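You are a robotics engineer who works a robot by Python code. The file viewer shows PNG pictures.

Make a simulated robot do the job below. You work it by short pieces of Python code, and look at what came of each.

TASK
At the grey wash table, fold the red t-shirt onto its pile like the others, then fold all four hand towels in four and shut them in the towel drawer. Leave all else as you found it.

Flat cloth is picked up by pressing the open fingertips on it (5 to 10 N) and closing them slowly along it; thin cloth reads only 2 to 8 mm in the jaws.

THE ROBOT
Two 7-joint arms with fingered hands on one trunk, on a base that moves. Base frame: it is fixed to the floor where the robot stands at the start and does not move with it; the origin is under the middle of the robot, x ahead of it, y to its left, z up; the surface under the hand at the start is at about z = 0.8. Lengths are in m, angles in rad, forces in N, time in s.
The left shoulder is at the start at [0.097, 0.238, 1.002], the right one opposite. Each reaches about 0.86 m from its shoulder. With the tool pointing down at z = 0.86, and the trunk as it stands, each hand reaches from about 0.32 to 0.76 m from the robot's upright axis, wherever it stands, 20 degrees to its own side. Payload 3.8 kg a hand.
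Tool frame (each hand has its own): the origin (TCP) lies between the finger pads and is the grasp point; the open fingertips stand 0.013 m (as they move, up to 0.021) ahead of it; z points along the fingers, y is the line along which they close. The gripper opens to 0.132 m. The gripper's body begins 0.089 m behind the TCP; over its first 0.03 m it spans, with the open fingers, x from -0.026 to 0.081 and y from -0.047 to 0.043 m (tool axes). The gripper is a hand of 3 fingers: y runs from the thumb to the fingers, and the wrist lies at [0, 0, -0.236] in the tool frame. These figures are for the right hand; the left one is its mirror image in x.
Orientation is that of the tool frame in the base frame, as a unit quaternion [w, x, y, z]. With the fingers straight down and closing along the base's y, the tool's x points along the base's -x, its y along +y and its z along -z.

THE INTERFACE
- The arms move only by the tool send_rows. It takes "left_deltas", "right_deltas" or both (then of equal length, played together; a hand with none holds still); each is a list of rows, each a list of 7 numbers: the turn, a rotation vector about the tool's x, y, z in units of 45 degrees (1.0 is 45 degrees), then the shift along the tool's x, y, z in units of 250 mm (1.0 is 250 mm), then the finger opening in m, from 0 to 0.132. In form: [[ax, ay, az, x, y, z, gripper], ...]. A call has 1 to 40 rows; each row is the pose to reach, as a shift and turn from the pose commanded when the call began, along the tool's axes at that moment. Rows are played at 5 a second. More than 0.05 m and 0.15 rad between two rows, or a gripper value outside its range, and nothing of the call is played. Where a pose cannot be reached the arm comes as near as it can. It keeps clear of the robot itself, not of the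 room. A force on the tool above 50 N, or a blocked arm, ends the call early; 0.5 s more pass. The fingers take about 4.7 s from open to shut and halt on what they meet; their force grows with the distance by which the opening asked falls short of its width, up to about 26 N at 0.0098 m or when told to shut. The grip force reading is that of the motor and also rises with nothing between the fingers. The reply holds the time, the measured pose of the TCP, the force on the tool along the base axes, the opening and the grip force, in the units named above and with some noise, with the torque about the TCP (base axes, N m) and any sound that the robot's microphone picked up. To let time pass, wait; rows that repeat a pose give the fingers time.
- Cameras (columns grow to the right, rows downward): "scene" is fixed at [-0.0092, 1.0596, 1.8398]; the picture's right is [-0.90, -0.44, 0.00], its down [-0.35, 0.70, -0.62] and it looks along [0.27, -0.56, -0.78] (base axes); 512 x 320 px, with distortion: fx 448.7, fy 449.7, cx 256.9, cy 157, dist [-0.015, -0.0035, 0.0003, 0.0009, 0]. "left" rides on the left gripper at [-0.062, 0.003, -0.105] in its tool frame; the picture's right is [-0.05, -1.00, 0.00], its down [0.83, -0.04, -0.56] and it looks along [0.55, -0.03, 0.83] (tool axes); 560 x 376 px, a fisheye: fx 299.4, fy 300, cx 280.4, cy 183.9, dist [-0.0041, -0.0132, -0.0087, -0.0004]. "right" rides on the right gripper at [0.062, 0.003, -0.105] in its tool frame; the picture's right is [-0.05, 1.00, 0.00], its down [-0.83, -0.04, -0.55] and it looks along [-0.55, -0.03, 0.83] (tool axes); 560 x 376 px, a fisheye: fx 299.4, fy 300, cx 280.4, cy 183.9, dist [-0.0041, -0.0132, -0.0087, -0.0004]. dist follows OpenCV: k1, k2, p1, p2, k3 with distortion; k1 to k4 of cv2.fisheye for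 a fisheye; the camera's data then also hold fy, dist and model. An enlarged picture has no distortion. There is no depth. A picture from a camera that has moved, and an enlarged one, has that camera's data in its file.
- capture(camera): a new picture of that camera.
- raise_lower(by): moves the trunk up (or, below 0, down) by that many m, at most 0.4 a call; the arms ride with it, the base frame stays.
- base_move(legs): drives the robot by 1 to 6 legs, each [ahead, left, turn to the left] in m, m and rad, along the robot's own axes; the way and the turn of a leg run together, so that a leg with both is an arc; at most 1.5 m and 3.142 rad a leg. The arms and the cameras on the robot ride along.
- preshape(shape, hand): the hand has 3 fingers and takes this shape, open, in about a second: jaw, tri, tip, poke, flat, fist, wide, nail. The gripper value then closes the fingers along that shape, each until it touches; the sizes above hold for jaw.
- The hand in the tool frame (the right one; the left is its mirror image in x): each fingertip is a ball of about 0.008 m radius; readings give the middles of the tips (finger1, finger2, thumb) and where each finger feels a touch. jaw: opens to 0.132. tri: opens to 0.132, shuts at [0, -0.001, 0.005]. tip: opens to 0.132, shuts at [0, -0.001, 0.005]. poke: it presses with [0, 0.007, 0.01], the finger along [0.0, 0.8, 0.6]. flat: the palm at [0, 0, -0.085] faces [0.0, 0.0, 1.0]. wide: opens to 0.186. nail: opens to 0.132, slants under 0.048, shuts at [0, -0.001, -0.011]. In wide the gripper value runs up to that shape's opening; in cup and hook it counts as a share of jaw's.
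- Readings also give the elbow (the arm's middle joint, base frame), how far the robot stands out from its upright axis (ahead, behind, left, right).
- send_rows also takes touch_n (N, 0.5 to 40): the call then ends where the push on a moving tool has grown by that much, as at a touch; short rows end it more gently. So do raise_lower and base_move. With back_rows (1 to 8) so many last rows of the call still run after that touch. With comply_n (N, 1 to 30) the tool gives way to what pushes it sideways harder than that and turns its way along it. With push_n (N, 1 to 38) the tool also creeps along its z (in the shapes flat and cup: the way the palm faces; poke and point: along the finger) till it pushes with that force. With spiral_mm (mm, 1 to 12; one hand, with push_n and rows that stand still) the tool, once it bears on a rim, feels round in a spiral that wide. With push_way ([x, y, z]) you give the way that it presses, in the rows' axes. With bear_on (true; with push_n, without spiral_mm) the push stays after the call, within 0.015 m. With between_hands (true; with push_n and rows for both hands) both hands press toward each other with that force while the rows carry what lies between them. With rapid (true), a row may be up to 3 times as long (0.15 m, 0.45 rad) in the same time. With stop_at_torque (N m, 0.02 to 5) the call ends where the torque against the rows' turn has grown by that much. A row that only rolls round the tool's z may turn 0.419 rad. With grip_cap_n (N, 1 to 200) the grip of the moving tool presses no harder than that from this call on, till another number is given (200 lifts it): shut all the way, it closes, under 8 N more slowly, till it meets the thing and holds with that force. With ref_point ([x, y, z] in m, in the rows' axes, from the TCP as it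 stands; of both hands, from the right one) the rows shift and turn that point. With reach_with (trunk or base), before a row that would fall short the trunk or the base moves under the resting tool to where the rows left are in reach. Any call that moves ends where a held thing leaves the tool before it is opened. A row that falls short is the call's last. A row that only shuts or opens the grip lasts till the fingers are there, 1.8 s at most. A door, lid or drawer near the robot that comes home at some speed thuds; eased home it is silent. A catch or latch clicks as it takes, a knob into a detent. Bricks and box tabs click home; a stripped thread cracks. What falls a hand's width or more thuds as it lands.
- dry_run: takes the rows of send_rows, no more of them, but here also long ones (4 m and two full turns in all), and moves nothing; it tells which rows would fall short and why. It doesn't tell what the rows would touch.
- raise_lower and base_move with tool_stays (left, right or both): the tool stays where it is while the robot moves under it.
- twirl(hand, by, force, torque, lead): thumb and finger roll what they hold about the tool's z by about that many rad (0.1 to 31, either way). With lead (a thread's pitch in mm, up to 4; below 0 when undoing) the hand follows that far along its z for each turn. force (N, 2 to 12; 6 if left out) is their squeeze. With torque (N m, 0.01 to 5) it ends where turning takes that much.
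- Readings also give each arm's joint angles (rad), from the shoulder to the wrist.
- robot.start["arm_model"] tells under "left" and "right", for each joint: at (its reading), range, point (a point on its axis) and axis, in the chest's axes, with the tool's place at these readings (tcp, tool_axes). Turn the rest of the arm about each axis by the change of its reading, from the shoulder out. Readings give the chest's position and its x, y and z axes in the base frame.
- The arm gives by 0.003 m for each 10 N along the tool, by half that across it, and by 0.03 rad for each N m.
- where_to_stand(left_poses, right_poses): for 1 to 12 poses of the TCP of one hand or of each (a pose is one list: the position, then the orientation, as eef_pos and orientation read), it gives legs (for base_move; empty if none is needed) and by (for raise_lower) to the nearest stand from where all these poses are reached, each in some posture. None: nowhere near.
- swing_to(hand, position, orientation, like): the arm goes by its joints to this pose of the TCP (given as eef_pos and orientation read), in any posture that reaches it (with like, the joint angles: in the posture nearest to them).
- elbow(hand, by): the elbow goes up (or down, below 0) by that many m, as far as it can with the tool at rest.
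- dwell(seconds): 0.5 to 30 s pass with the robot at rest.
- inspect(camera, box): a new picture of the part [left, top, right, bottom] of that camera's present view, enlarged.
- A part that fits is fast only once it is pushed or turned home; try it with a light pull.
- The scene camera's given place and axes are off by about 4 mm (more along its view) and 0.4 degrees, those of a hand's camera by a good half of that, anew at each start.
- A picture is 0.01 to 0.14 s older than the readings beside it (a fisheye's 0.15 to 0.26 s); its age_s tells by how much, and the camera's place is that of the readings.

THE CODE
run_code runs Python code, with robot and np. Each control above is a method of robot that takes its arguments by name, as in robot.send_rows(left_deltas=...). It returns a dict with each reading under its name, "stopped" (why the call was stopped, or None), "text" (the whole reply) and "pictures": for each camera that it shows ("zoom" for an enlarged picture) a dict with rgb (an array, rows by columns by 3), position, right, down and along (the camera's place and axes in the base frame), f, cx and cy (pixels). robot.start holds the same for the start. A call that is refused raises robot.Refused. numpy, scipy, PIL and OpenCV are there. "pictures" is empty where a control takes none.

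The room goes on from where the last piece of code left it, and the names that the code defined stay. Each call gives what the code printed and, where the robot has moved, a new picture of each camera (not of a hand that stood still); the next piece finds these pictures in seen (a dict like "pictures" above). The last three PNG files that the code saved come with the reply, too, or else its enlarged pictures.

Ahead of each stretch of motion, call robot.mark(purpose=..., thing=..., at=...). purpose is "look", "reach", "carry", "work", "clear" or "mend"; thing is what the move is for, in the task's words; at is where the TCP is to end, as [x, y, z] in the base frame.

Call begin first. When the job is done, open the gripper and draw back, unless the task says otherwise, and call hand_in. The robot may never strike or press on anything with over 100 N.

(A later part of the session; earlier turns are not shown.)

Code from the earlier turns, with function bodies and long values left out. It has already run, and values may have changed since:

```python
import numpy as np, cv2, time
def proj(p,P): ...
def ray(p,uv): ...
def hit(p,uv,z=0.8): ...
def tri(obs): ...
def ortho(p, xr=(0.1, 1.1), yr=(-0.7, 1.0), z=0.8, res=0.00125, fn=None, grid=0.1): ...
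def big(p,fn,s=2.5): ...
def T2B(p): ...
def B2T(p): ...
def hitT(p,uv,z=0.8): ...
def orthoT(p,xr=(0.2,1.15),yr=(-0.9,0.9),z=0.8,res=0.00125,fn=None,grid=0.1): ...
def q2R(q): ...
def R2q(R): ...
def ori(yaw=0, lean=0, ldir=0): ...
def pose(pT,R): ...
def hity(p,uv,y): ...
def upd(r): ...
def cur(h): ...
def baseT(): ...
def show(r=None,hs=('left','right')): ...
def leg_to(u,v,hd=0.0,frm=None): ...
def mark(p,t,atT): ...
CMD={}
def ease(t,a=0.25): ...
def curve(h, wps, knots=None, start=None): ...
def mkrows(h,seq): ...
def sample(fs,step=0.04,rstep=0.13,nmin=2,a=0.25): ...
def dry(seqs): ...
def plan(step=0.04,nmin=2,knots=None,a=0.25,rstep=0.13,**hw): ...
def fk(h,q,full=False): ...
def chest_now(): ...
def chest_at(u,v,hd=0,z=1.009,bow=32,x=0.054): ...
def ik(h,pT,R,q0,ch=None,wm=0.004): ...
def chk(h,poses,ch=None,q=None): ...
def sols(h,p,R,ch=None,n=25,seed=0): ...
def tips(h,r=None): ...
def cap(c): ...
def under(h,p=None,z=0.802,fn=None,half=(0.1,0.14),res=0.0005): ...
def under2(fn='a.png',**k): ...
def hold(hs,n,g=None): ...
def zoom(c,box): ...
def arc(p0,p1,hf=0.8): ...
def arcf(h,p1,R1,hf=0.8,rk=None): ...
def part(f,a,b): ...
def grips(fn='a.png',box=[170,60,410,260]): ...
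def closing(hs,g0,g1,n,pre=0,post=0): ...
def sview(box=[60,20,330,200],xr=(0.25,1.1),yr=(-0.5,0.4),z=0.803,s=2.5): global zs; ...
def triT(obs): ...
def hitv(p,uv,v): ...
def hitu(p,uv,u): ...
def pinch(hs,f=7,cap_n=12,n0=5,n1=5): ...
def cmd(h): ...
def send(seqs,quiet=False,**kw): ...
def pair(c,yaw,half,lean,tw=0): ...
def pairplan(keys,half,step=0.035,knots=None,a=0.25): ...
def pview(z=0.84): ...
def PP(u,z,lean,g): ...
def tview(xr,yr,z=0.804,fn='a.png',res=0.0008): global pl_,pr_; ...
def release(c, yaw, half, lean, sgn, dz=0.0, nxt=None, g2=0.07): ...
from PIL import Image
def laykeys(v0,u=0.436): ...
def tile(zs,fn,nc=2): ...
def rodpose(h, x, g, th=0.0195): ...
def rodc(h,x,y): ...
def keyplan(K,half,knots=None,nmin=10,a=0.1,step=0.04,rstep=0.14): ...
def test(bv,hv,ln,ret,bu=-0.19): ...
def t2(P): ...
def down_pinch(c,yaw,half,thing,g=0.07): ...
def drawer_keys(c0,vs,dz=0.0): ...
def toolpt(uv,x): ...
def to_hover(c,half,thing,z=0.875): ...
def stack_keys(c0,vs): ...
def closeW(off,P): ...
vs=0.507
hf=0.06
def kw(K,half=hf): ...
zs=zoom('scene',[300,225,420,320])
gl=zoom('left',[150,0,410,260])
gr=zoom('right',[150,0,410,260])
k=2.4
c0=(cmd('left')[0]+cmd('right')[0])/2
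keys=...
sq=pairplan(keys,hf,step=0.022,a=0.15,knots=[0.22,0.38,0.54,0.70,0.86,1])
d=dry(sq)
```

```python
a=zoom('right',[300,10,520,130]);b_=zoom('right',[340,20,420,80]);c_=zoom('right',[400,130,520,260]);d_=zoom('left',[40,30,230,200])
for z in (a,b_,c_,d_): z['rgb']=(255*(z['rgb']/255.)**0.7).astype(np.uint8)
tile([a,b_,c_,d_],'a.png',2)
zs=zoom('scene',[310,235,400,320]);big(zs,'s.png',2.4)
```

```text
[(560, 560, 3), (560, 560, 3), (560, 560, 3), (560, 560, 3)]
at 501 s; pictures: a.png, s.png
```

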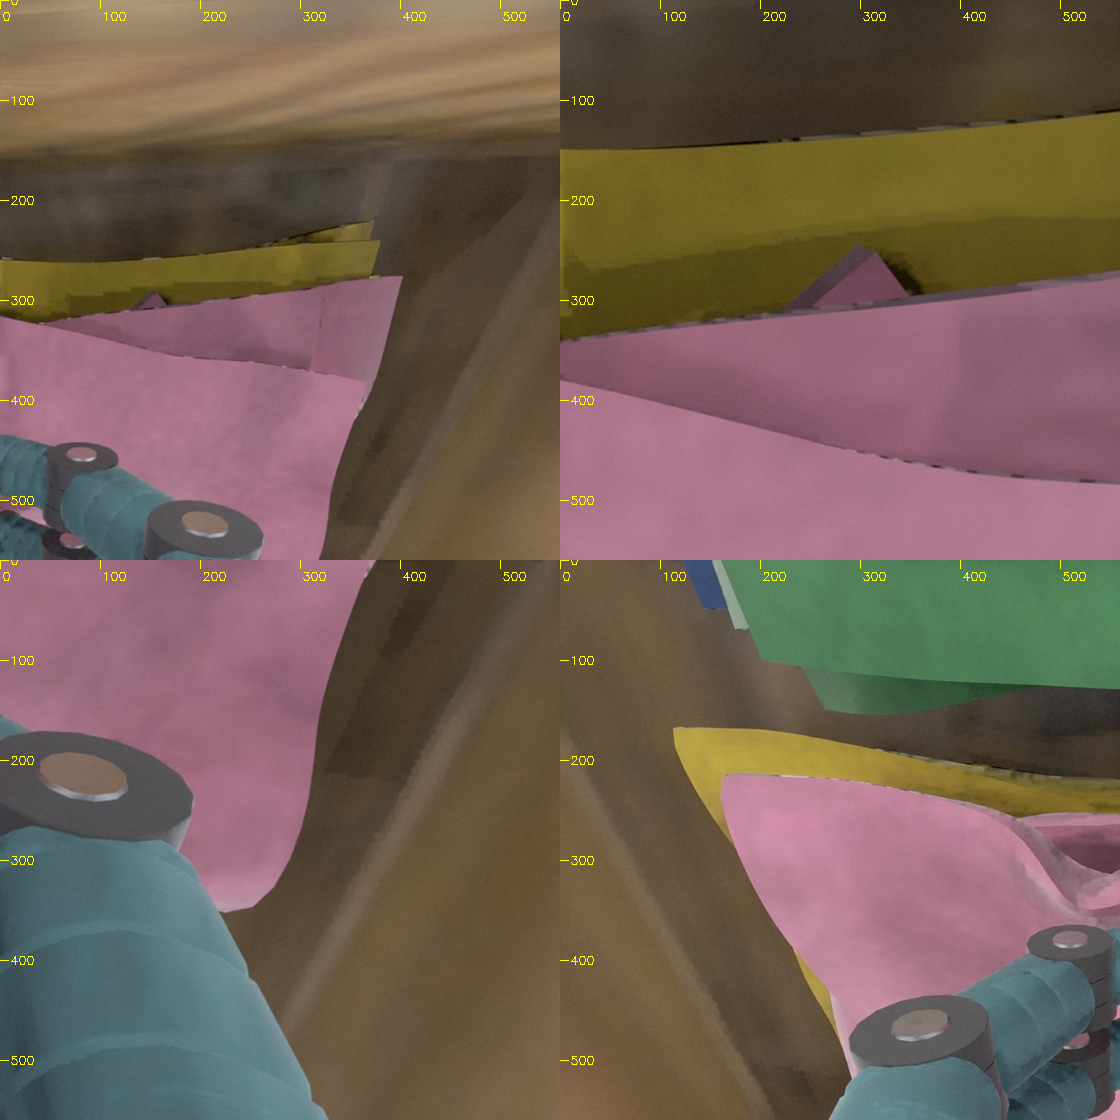

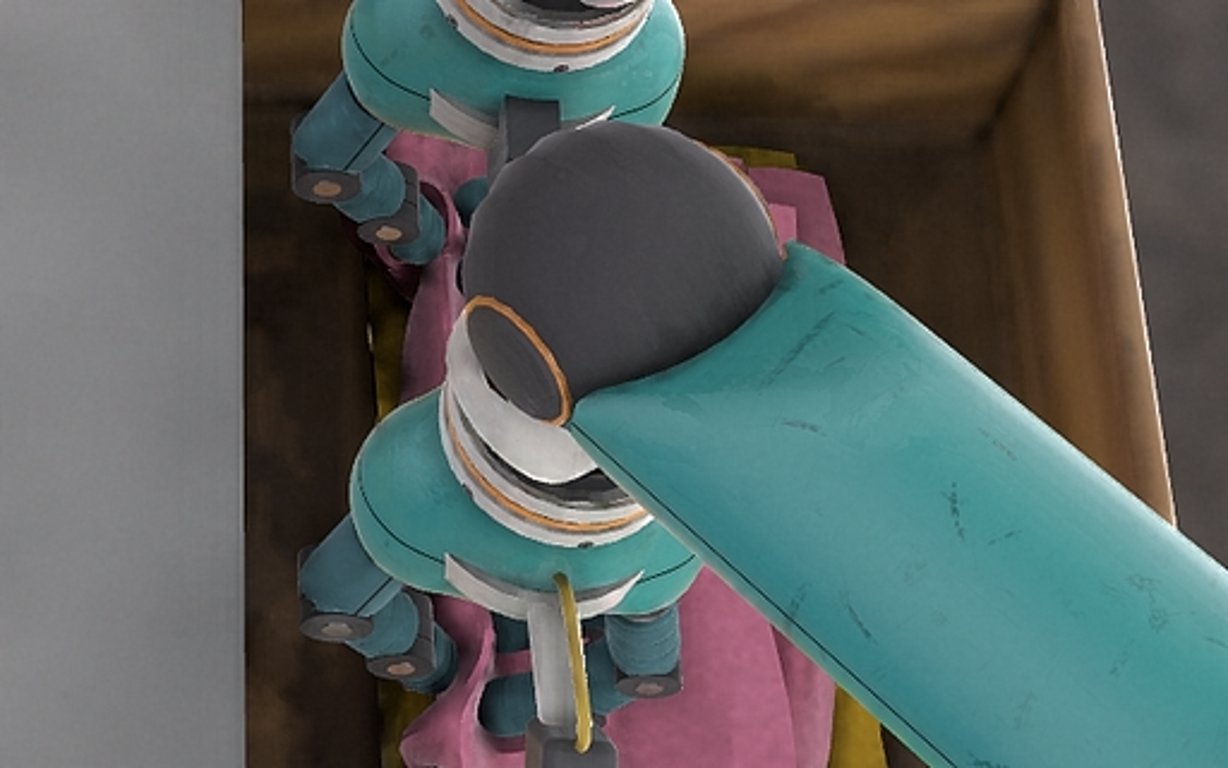

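```python
tview((0.15,0.50),(0.30,0.90),z=0.679,fn='b.png',res=0.0008)
im=np.array(Image.open('b.png'));Image.fromarray((255*(im/255.)**0.6).astype(np.uint8)).save('b.png')
```

```text
at 501 s; pictures: b.png
```

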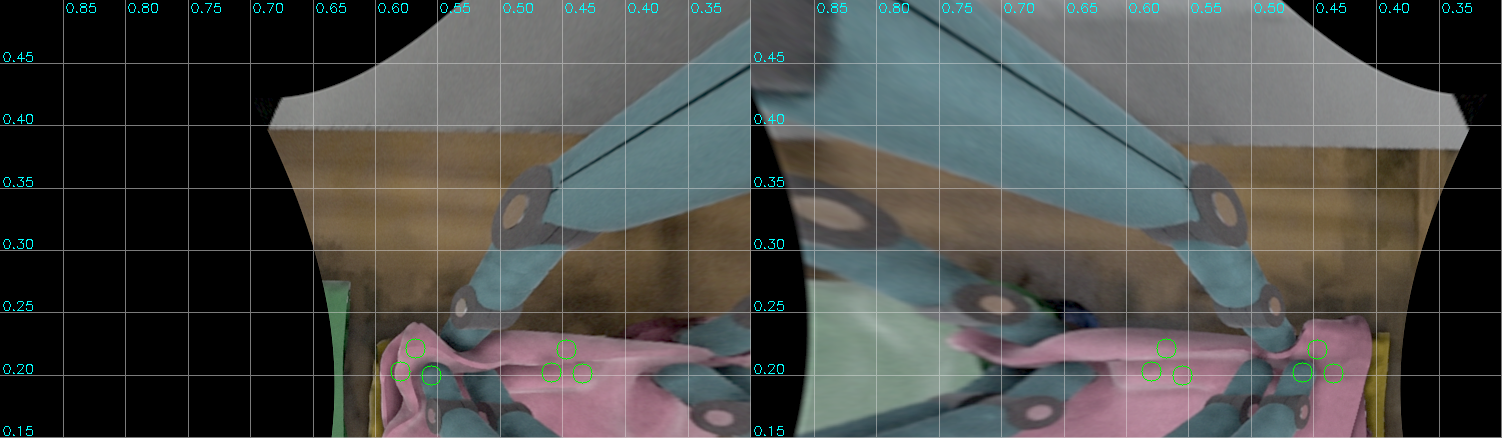

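```python
hf=0.058
c0=(cmd('left')[0]+cmd('right')[0])/2
sq=pairplan([(c0,90,1),([0.195,vs,0.77],90,-2),([0.16,vs,0.83],90,-2),([0.155,vs,0.90],90,3),([0.20,vs,0.972],90,12)],hf,step=0.03,a=0.25)
d=dry(sq);print(len(sq['left']),d);assert 'every row' in d
mark('mend','pink hand towel',[0.43,0.51,0.972])
r=send(sq)
assert not r['stopped']
r=upd(robot.base_move(legs=[leg_to(-0.162,0.525,0)]));CMD.clear();show()
grips(box=[150,0,410,260])
zs=zoom('scene',[200,180,320,290]);big(zs,'s.png',2.4)
```

```text
14 every row is in reach
t 503.9 stopped None base [-0.3901  0.5635 -0.0006] chest [-0.3597  0.5634  1.1123] bow 22.3
left [0.2011 0.5655 0.9707] z [ 0.2   0.   -0.98] y [-0.98 -0.01 -0.2 ] F [-0.6 -0.4 -0.5] w 0.004 g 11.7 q [2.058, 0.623, -1.3, 1.318, -1.611, 1.557, 1.15] el [0.   0.82 1.18]
right [0.1996 0.4478 0.9701] z [ 0.21  0.01 -0.98] y [-0.98  0.   -0.21] F [-0.7  0.1  0.2] w 0.0036 g 11.7 q [1.92, 0.92, -1.19, 1.55, 1.499, -1.585, -2.086] el [-0.02  0.2   1.16]
  >> left joints allow a turn about the tool's z of: [4.014, -1.745]
  >> right joints allow a turn about the tool's z of: [5.061, -0.873]
  >> stops so far: 1
t 506.1 stopped None base [-0.162   0.5269  0.0004] chest [-0.132   0.5258  1.1126] bow 22.4
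left [0.4283 0.5295 0.9697] z [ 0.2   0.   -0.98] y [-0.98 -0.01 -0.2 ] F [-0.4 -0.6 -0.4] w 0.004 g 12.3 q [2.058, 0.623, -1.302, 1.319, -1.611, 1.555, 1.15] el [0.23 0.79 1.18]
right [0.4279 0.4112 0.9698] z [ 0.21  0.01 -0.98] y [-0.98 -0.   -0.21] F [-0.3  0.6 -0.1] w 0.0036 g 11.9 q [1.918, 0.92, -1.19, 1.548, 1.499, -1.585, -2.087] el [0.21 0.17 1.16]
  >> stops so far: 1
at 507 s; pictures: scene, right, left, a.png, s.png
```

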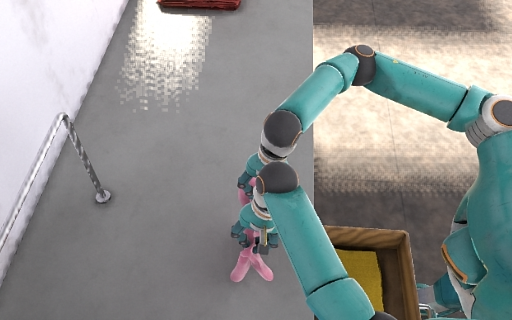

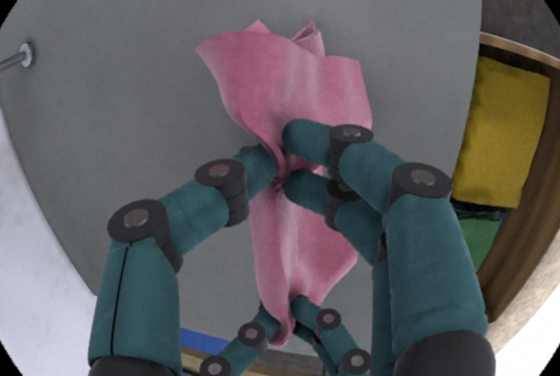

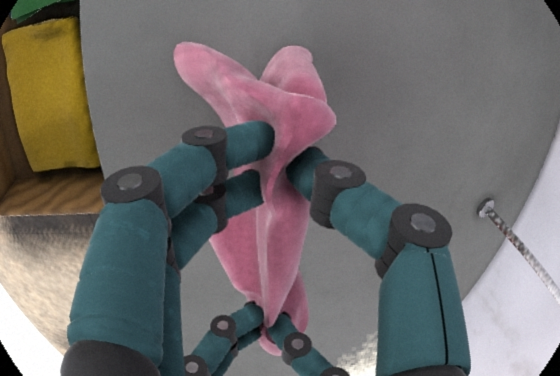

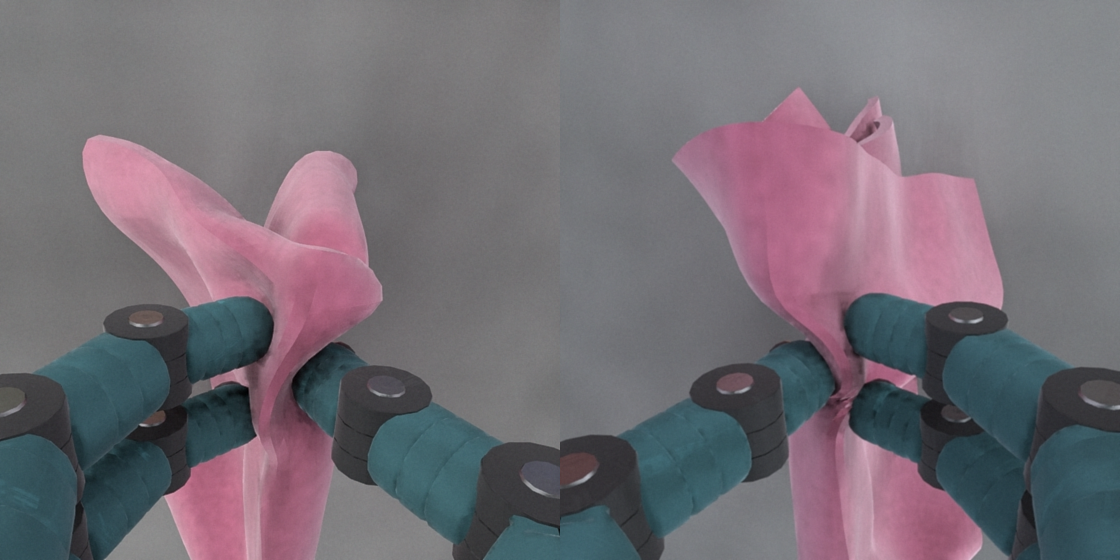

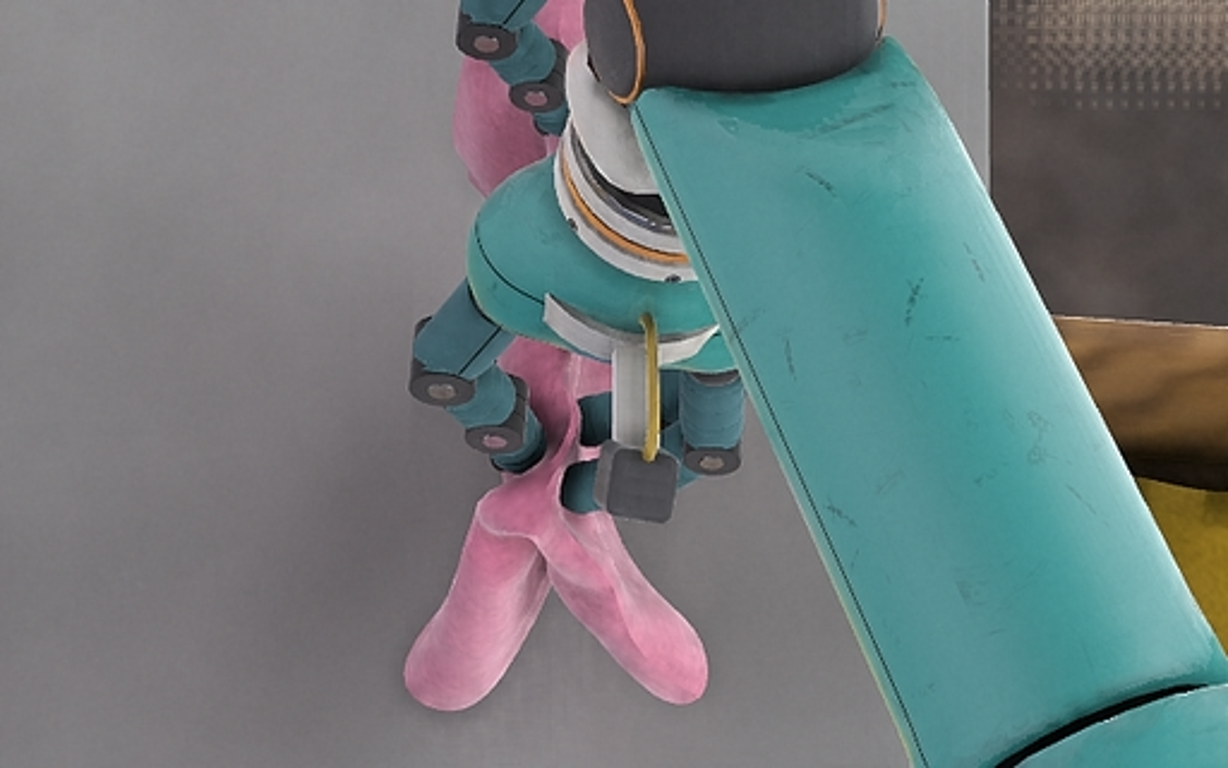

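```python
c0=(cmd('left')[0]+cmd('right')[0])/2;vt=0.49
sq=pairplan([(c0,90,12),([0.447,vt-0.005,0.952],90,13),([0.43,vt,0.934],90,11),([0.403,vt,0.921],90,4)],hf,step=0.014,a=0.2)
d=dry(sq);print(len(sq['left']),d);assert 'every row' in d
mark('mend','pink hand towel',sq['left'][-1][0])
r=send(sq)
a=zoom('right',[170,0,400,130]);b_=zoom('left',[160,10,390,140]);tile([b_,a],'a.png')
zs=zoom('scene',[200,190,320,300]);big(zs,'s.png',2.4)
```

```text
9 every row is in reach
t 511.2 stopped None base [-0.1616  0.5269  0.0004] chest [-0.1325  0.5257  1.1126] bow 22.3
left [0.4026 0.5479 0.9213] z [ 0.07 -0.   -1.  ] y [-1.    0.   -0.07] F [-0.6  0.2 -0.6] w 0.0039 g 12.1 q [1.963, 0.651, -1.306, 1.358, -1.553, 1.559, 1.129] el [0.23 0.8  1.15]
right [0.4026 0.4324 0.9216] z [ 0.07 -0.   -1.  ] y [-1.   -0.   -0.07] F [ 0.1 -0.2  0.1] w 0.0037 g 12.3 q [1.857, 0.833, -1.204, 1.497, 1.545, -1.611, -2.07] el [0.22 0.19 1.14]
  >> left joints allow a turn about the tool's z of: [4.014, -1.745]
  >> right joints allow a turn about the tool's z of: [5.061, -0.873]
  >> stops so far: 1
[(560, 560, 3), (560, 560, 3)]
at 512 s; pictures: scene, right, left, a.png, s.png
```

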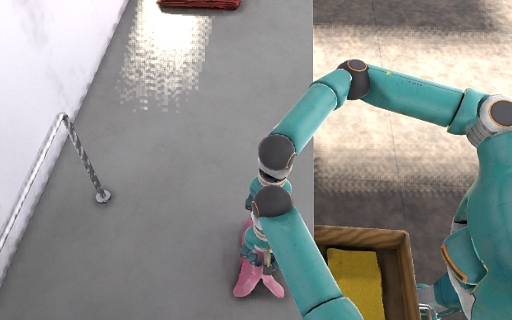

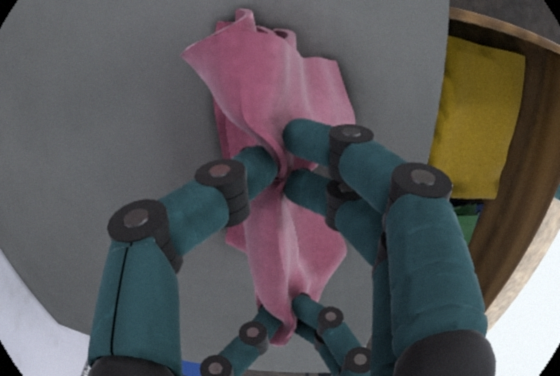

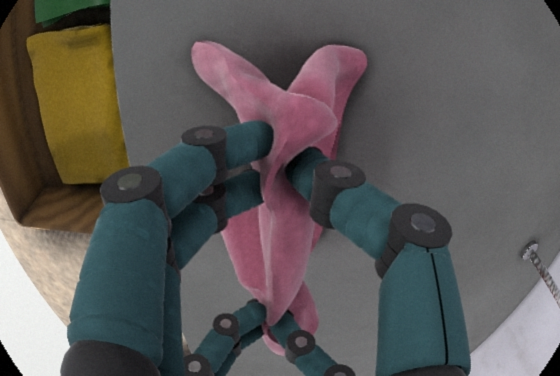

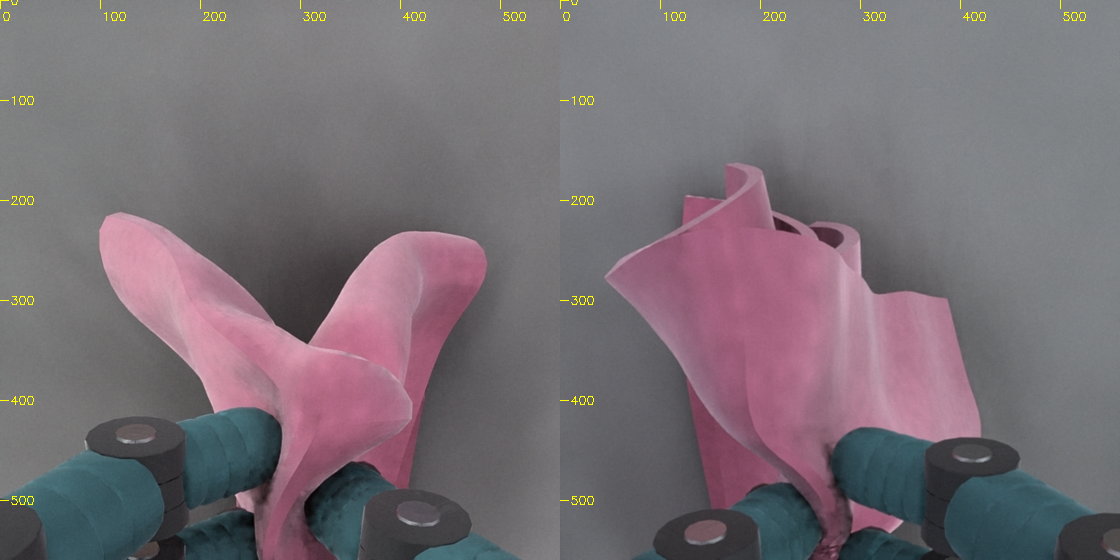

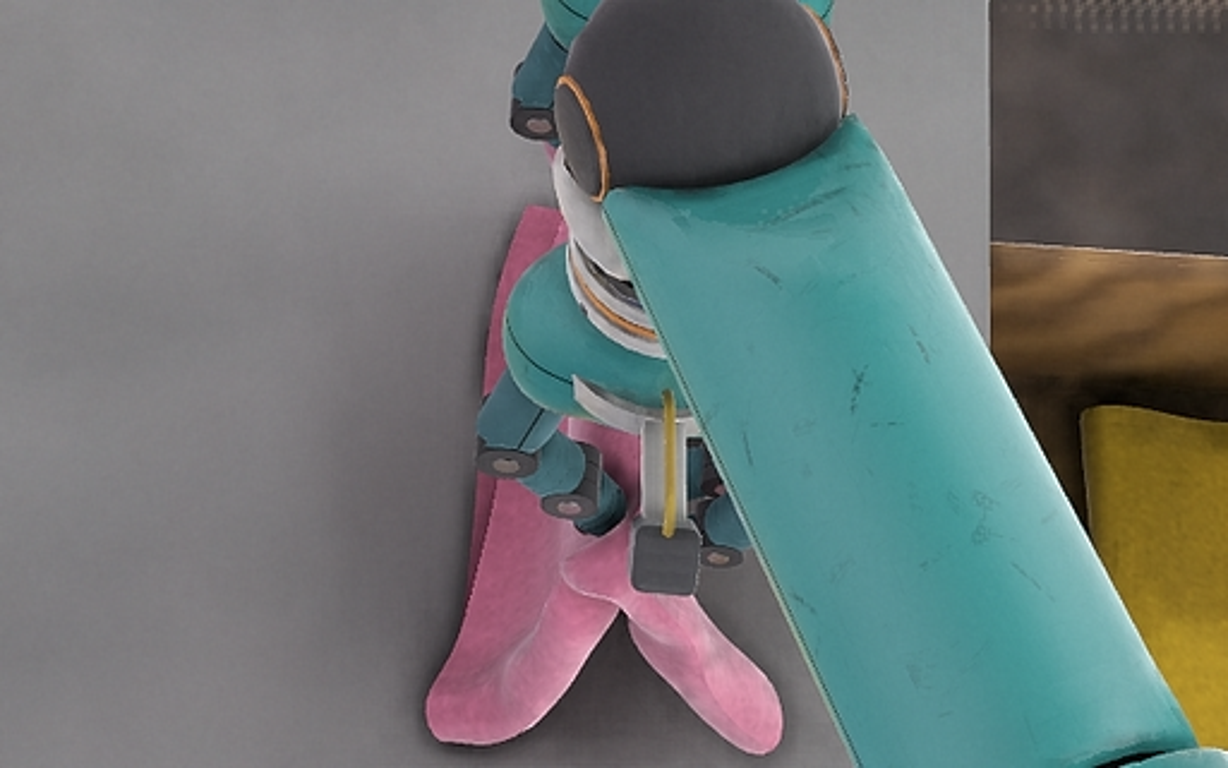

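```python
c0=(cmd('left')[0]+cmd('right')[0])/2
sq=pairplan([(c0,90,4),([0.412,vt,0.932],90,-3),([0.428,vt,0.927],90,-8),([0.443,vt,0.908],90,-6),([0.445,vt,0.885],90,-3)],hf,step=0.012,a=0.15)
d=dry(sq);print(len(sq['left']),d);assert 'every row' in d
mark('mend','pink hand towel',sq['left'][-1][0])
r=send(sq)
a=zoom('right',[150,0,420,150]);b_=zoom('left',[130,10,420,160]);tile([b_,a],'a.png')
zs=zoom('scene',[190,190,320,300]);big(zs,'s.png',2.4)
```

```text
10 every row is in reach
t 515.2 stopped None base [-0.1616  0.5269  0.0004] chest [-0.133   0.5258  1.1134] bow 22.2
left [0.4451 0.5482 0.8854] z [-0.05  0.   -1.  ] y [-1.   -0.    0.05] F [-0.4  0.1 -0.4] w 0.0039 g 12.3 q [1.941, 0.466, -1.328, 0.892, -1.499, 1.587, 0.84] el [0.24 0.75 1.13]
right [0.4442 0.4321 0.8858] z [-0.05  0.   -1.  ] y [-1.    0.    0.05] F [-0.3 -0.2  0.7] w 0.0037 g 11.9 q [1.85, 0.667, -1.244, 1.087, 1.59, -1.621, -2.316] el [0.23 0.23 1.12]
  >> left joints allow a turn about the tool's z of: [3.84, -2.094]
  >> right joints allow a turn about the tool's z of: [5.236, -0.698]
  >> stops so far: 1
[(560, 560, 3), (560, 560, 3)]
at 515 s; pictures: scene, right, left, a.png, s.png
```

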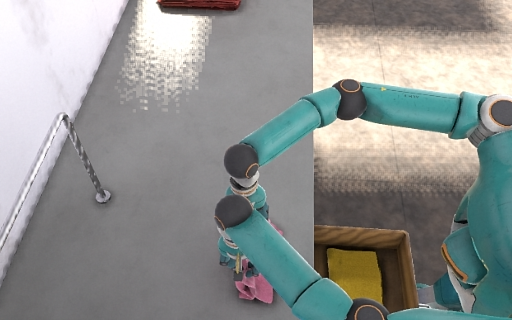

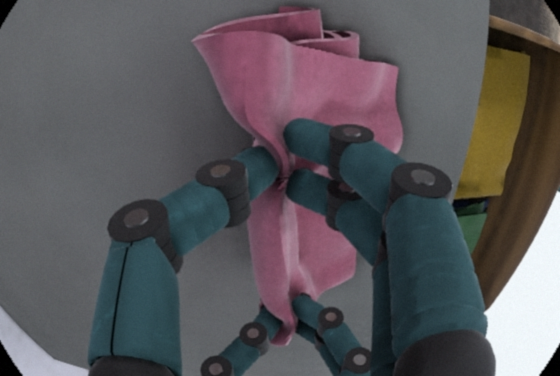

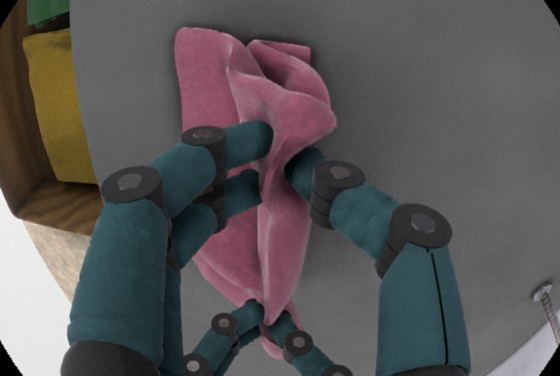

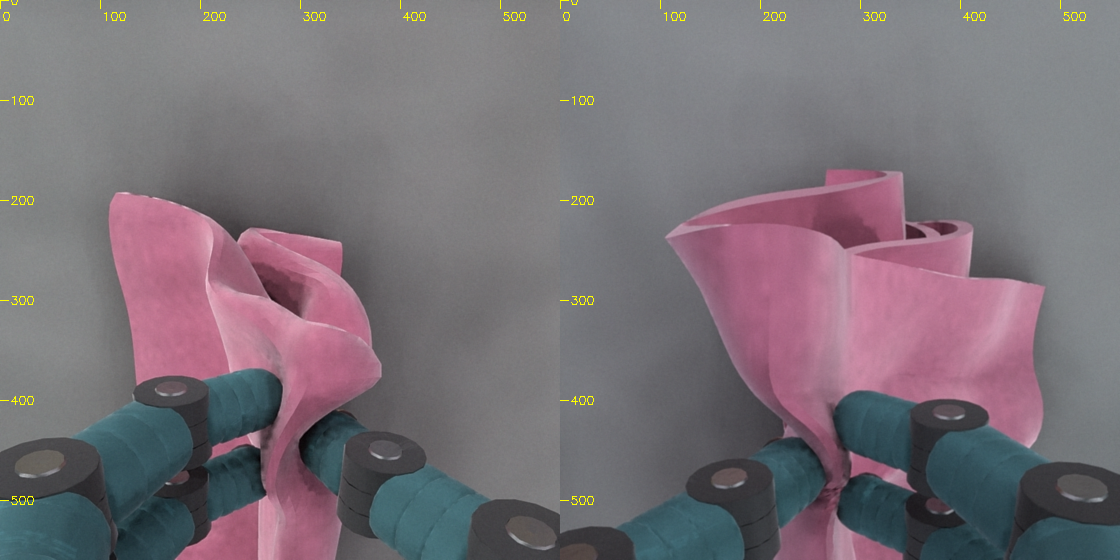

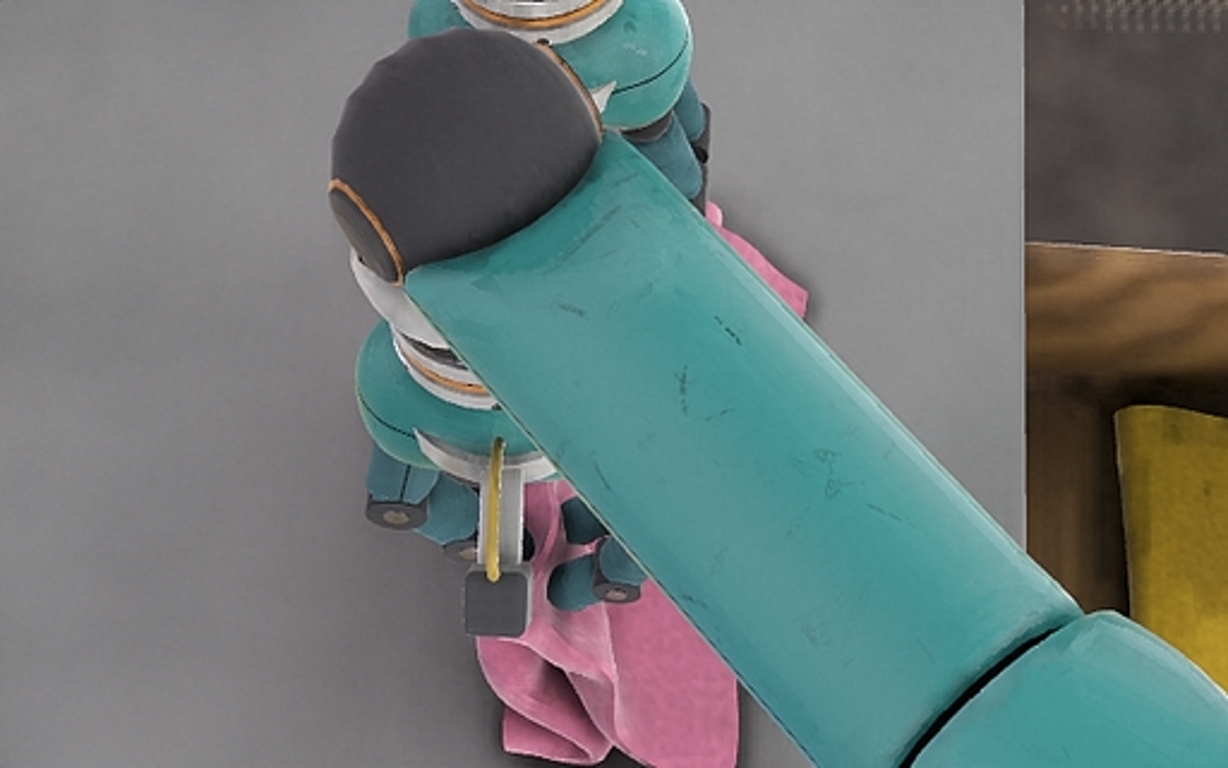

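```python
c0=(cmd('left')[0]+cmd('right')[0])/2;vt=0.575
sq=pairplan([(c0,90,-3),([0.437,0.50,0.93],90,4),([0.443,0.545,0.958],90,12),([0.44,vt,0.946],90,12),([0.424,vt,0.932],90,10),([0.407,vt,0.915],90,5),([0.403,vt,0.885],90,2),([0.402,vt,0.86],90,0)],hf,step=0.02,a=0.12,knots=[0.2,0.38,0.52,0.62,0.72,0.86,1])
d=dry(sq);print(len(sq['left']),d);assert 'every row' in d
mark('mend','pink hand towel',sq['left'][-1][0])
r=send(sq)
```

```text
20 every row is in reach
t 519.7 stopped None base [-0.1616  0.5269  0.0004] chest [-0.1327  0.5257  1.1126] bow 22.3
left [0.4019 0.6331 0.8612] z [ 0.    0.01 -1.  ] y [-1. -0. -0.] F [-0.8 -0.3 -0.1] w 0.0039 g 11.5 q [1.822, 0.82, -1.335, 1.438, -1.559, 1.494, 1.012] el [0.22 0.87 1.12]
right [0.4016 0.5167 0.8604] z [ 0. -0. -1.] y [-1.  0. -0.] F [-0.4  0.1  0.4] w 0.0036 g 11.8 q [1.838, 0.555, -1.258, 1.253, 1.506, -1.562, -2.051] el [0.24 0.27 1.1 ]
  >> left joints allow a turn about the tool's z of: [4.014, -1.92]
  >> right joints allow a turn about the tool's z of: [5.061, -0.873]
  >> stops so far: 1
at 520 s; pictures: scene, right, left
```

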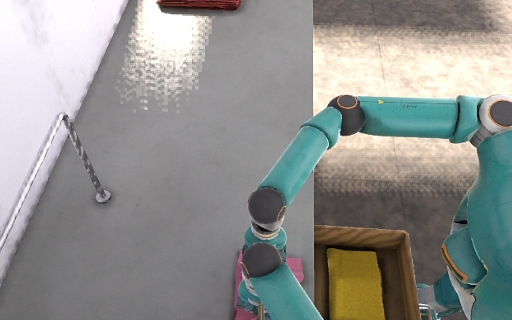

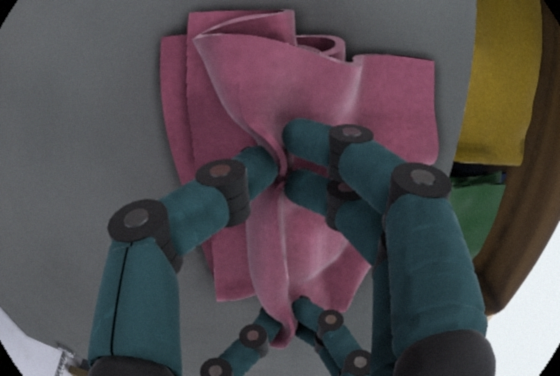

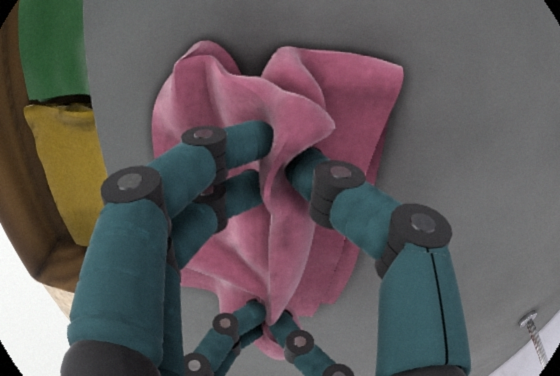

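```python
a=zoom('left',[130,20,430,260]);b_=zoom('right',[140,0,460,200]);tile([a,b_],'a.png')
tview((0.25,0.60),(0.42,0.76),z=0.807,fn='b.png',res=0.0006)
```

```text
[(560, 560, 3), (560, 560, 3)]
at 520 s; pictures: a.png, b.png
```

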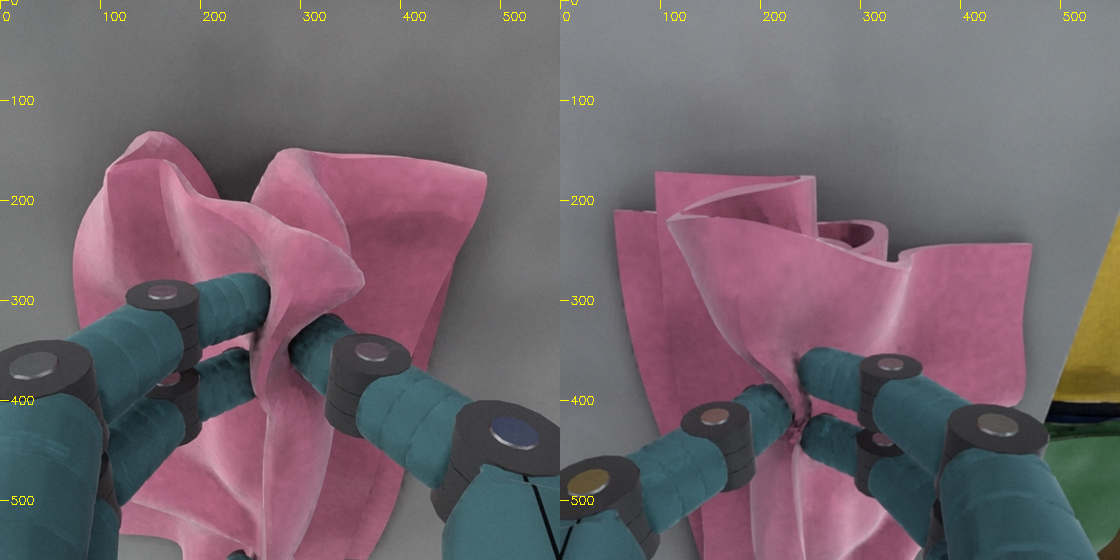

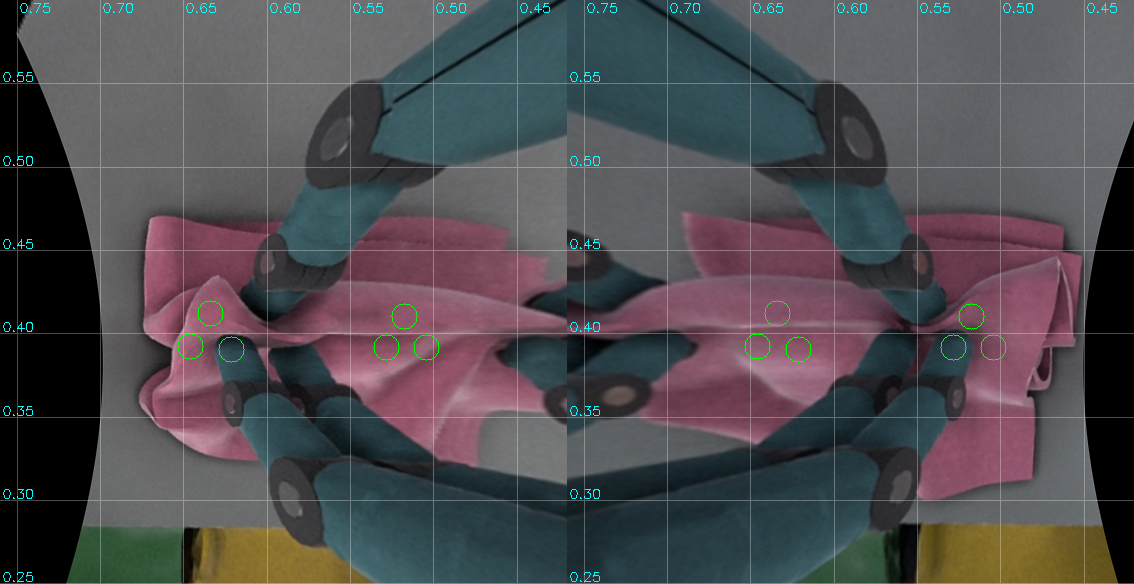

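```python
c0=(cmd('left')[0]+cmd('right')[0])/2
sq=pairplan([(c0,90,0),([0.403,0.57,0.92],90,0),([0.385,0.535,0.975],90,0),([0.33,0.485,0.98],90,0)],hf,step=0.03,a=0.25)
d=dry(sq);print(len(sq['left']),d);assert 'every row' in d
mark('mend','pink hand towel',[0.11,0.565,0.98])
r=send(sq)
assert not r['stopped']
r=upd(robot.base_move(legs=[leg_to(-0.385,0.55,0)]));CMD.clear();show()
a=zoom('right',[170,0,400,150]);b_=zoom('left',[160,10,390,160]);tile([b_,a],'a.png')
zs=zoom('scene',[320,190,440,300]);big(zs,'s.png',2.4)
```

```text
11 every row is in reach
t 522.4 stopped None base [-0.1616  0.5269  0.0004] chest [-0.1325  0.5258  1.1127] bow 22.3
left [0.3299 0.5424 0.9807] z [-0. -0. -1.] y [-1. -0.  0.] F [-0.6  0.  -0.5] w 0.0039 g 12.5 q [2.056, 0.731, -1.262, 1.576, -1.382, 1.655, 1.307] el [0.22 0.82 1.19]
right [0.3301 0.4272 0.9807] z [-0. -0. -1.] y [-1.  0.  0.] F [-0.1 -0.4  0.2] w 0.0036 g 12.0 q [1.918, 0.939, -1.131, 1.73, 1.717, -1.733, -1.901] el [0.21 0.16 1.16]
  >> left joints allow a turn about the tool's z of: [4.189, -1.745]
  >> right joints allow a turn about the tool's z of: [4.887, -1.047]
  >> stops so far: 1
t 524.5 stopped None base [-0.3826  0.5468 -0.0016] chest [-0.3553  0.5485  1.1128] bow 22.2
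left [0.1076 0.5647 0.9804] z [ 0. -0. -1.] y [-1. -0. -0.] F [-0.8  0.1 -0.5] w 0.0039 g 11.9 q [2.054, 0.733, -1.264, 1.581, -1.388, 1.651, 1.311] el [0.   0.84 1.19]
right [0.1075 0.4492 0.9809] z [-0. -0. -1.] y [-1.  0.  0.] F [-0.3 -0.2  0.2] w 0.0036 g 12.0 q [1.918, 0.937, -1.133, 1.728, 1.717, -1.735, -1.901] el [-0.01  0.18  1.16]
  >> stops so far: 1
[(560, 560, 3), (560, 560, 3)]
at 525 s; pictures: scene, right, left, a.png, s.png
```

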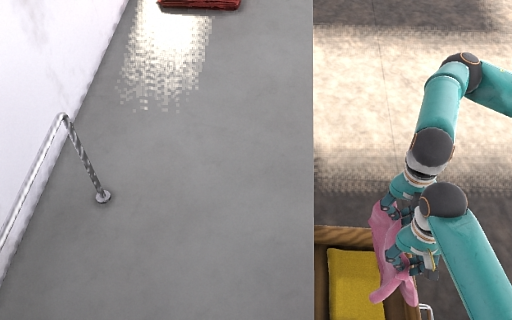

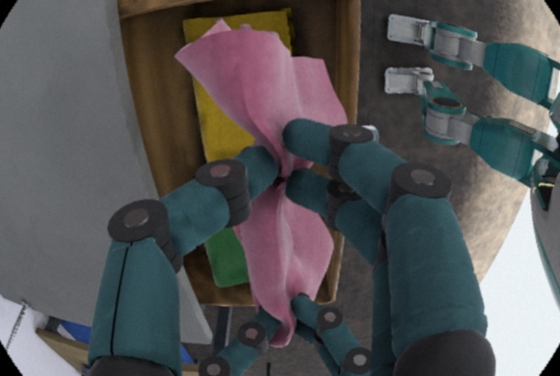

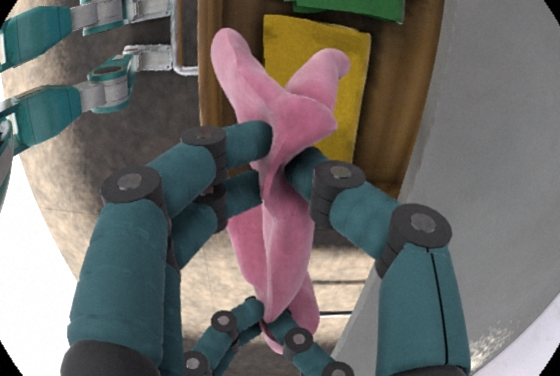

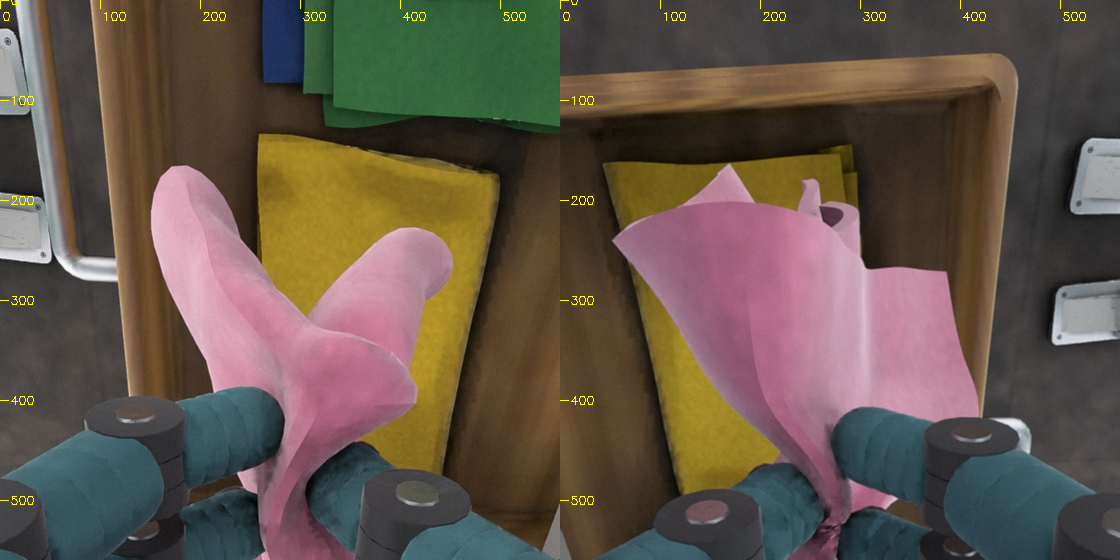

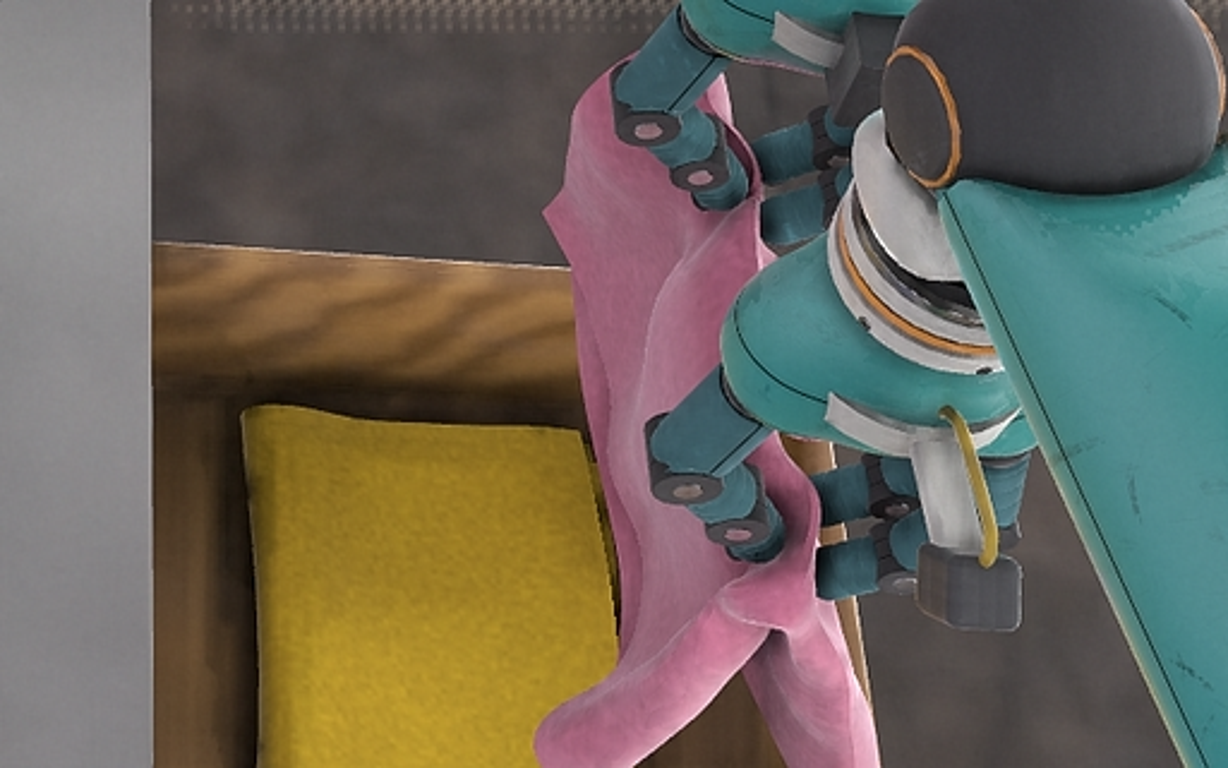

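```python
a=zoom('right',[225,5,300,70]);b_=zoom('left',[195,20,285,120]);tile([a,b_],'a.png')
k=2.4;a0=zoom('right',[170,0,400,150])
print('far-outer',triT([(zs,(543/k,213/k)),(a0,(168,166))]))
```

```text
[(560, 560, 3), (560, 560, 3)]
far-outer (array([0.1417, 0.3888, 0.851 ]), array([0.0039, 0.0039]))
at 528 s; pictures: a.png
```

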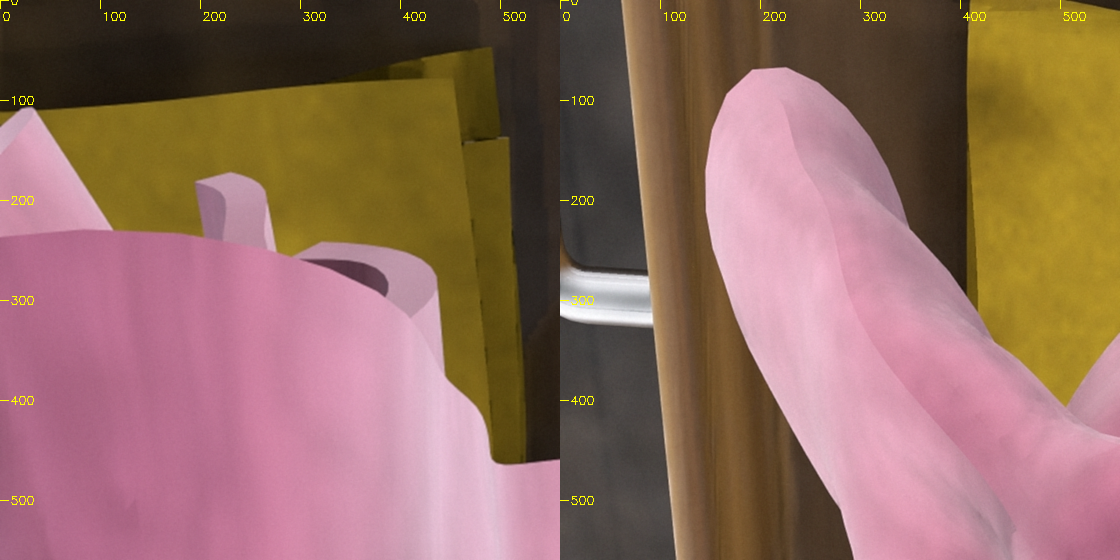

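```python
c0=(cmd('left')[0]+cmd('right')[0])/2;vs=0.507
keys=[(c0,90,0),([0.02,vs,0.955],90,-3),([-0.028,vs,0.915],90,-8),([-0.012,vs,0.872],90,-14),([0.045,vs,0.842],90,-20),([0.10,vs,0.815],90,-20)]
sq=pairplan(keys,hf,step=0.03,a=0.2)
d=dry(sq);print(len(sq['left']),d);assert 'every row' in d
mark('mend','pink hand towel',sq['left'][-1][0])
r=send(sq)
a=zoom('right',[180,0,520,200]);b_=zoom('left',[40,0,380,220]);tile([b_,a],'a.png')
zs=zoom('scene',[330,215,450,320]);big(zs,'s.png',2.4)
```

```text
16 every row is in reach
t 531.4 stopped None base [-0.383   0.5469 -0.0016] chest [-0.355   0.5487  1.1129] bow 22.3
left [0.1001 0.5652 0.8147] z [-0.34  0.   -0.94] y [-0.94 -0.    0.34] F [-0.8 -0.4 -0.7] w 0.0039 g 12.1 q [1.784, 0.534, -1.36, 1.215, -1.342, 1.607, 1.044] el [0.01 0.81 1.08]
right [0.1003 0.4486 0.8146] z [-0.34  0.   -0.94] y [-0.94 -0.    0.34] F [0.1 0.3 0.1] w 0.0037 g 12.1 q [1.667, 0.745, -1.251, 1.386, 1.733, -1.667, -2.145] el [-0.    0.22  1.07]
  >> left joints allow a turn about the tool's z of: [4.014, -1.92]
  >> right joints allow a turn about the tool's z of: [5.236, -0.873]
  >> stops so far: 1
[(560, 560, 3), (560, 560, 3)]
at 532 s; pictures: scene, right, left, a.png, s.png
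```

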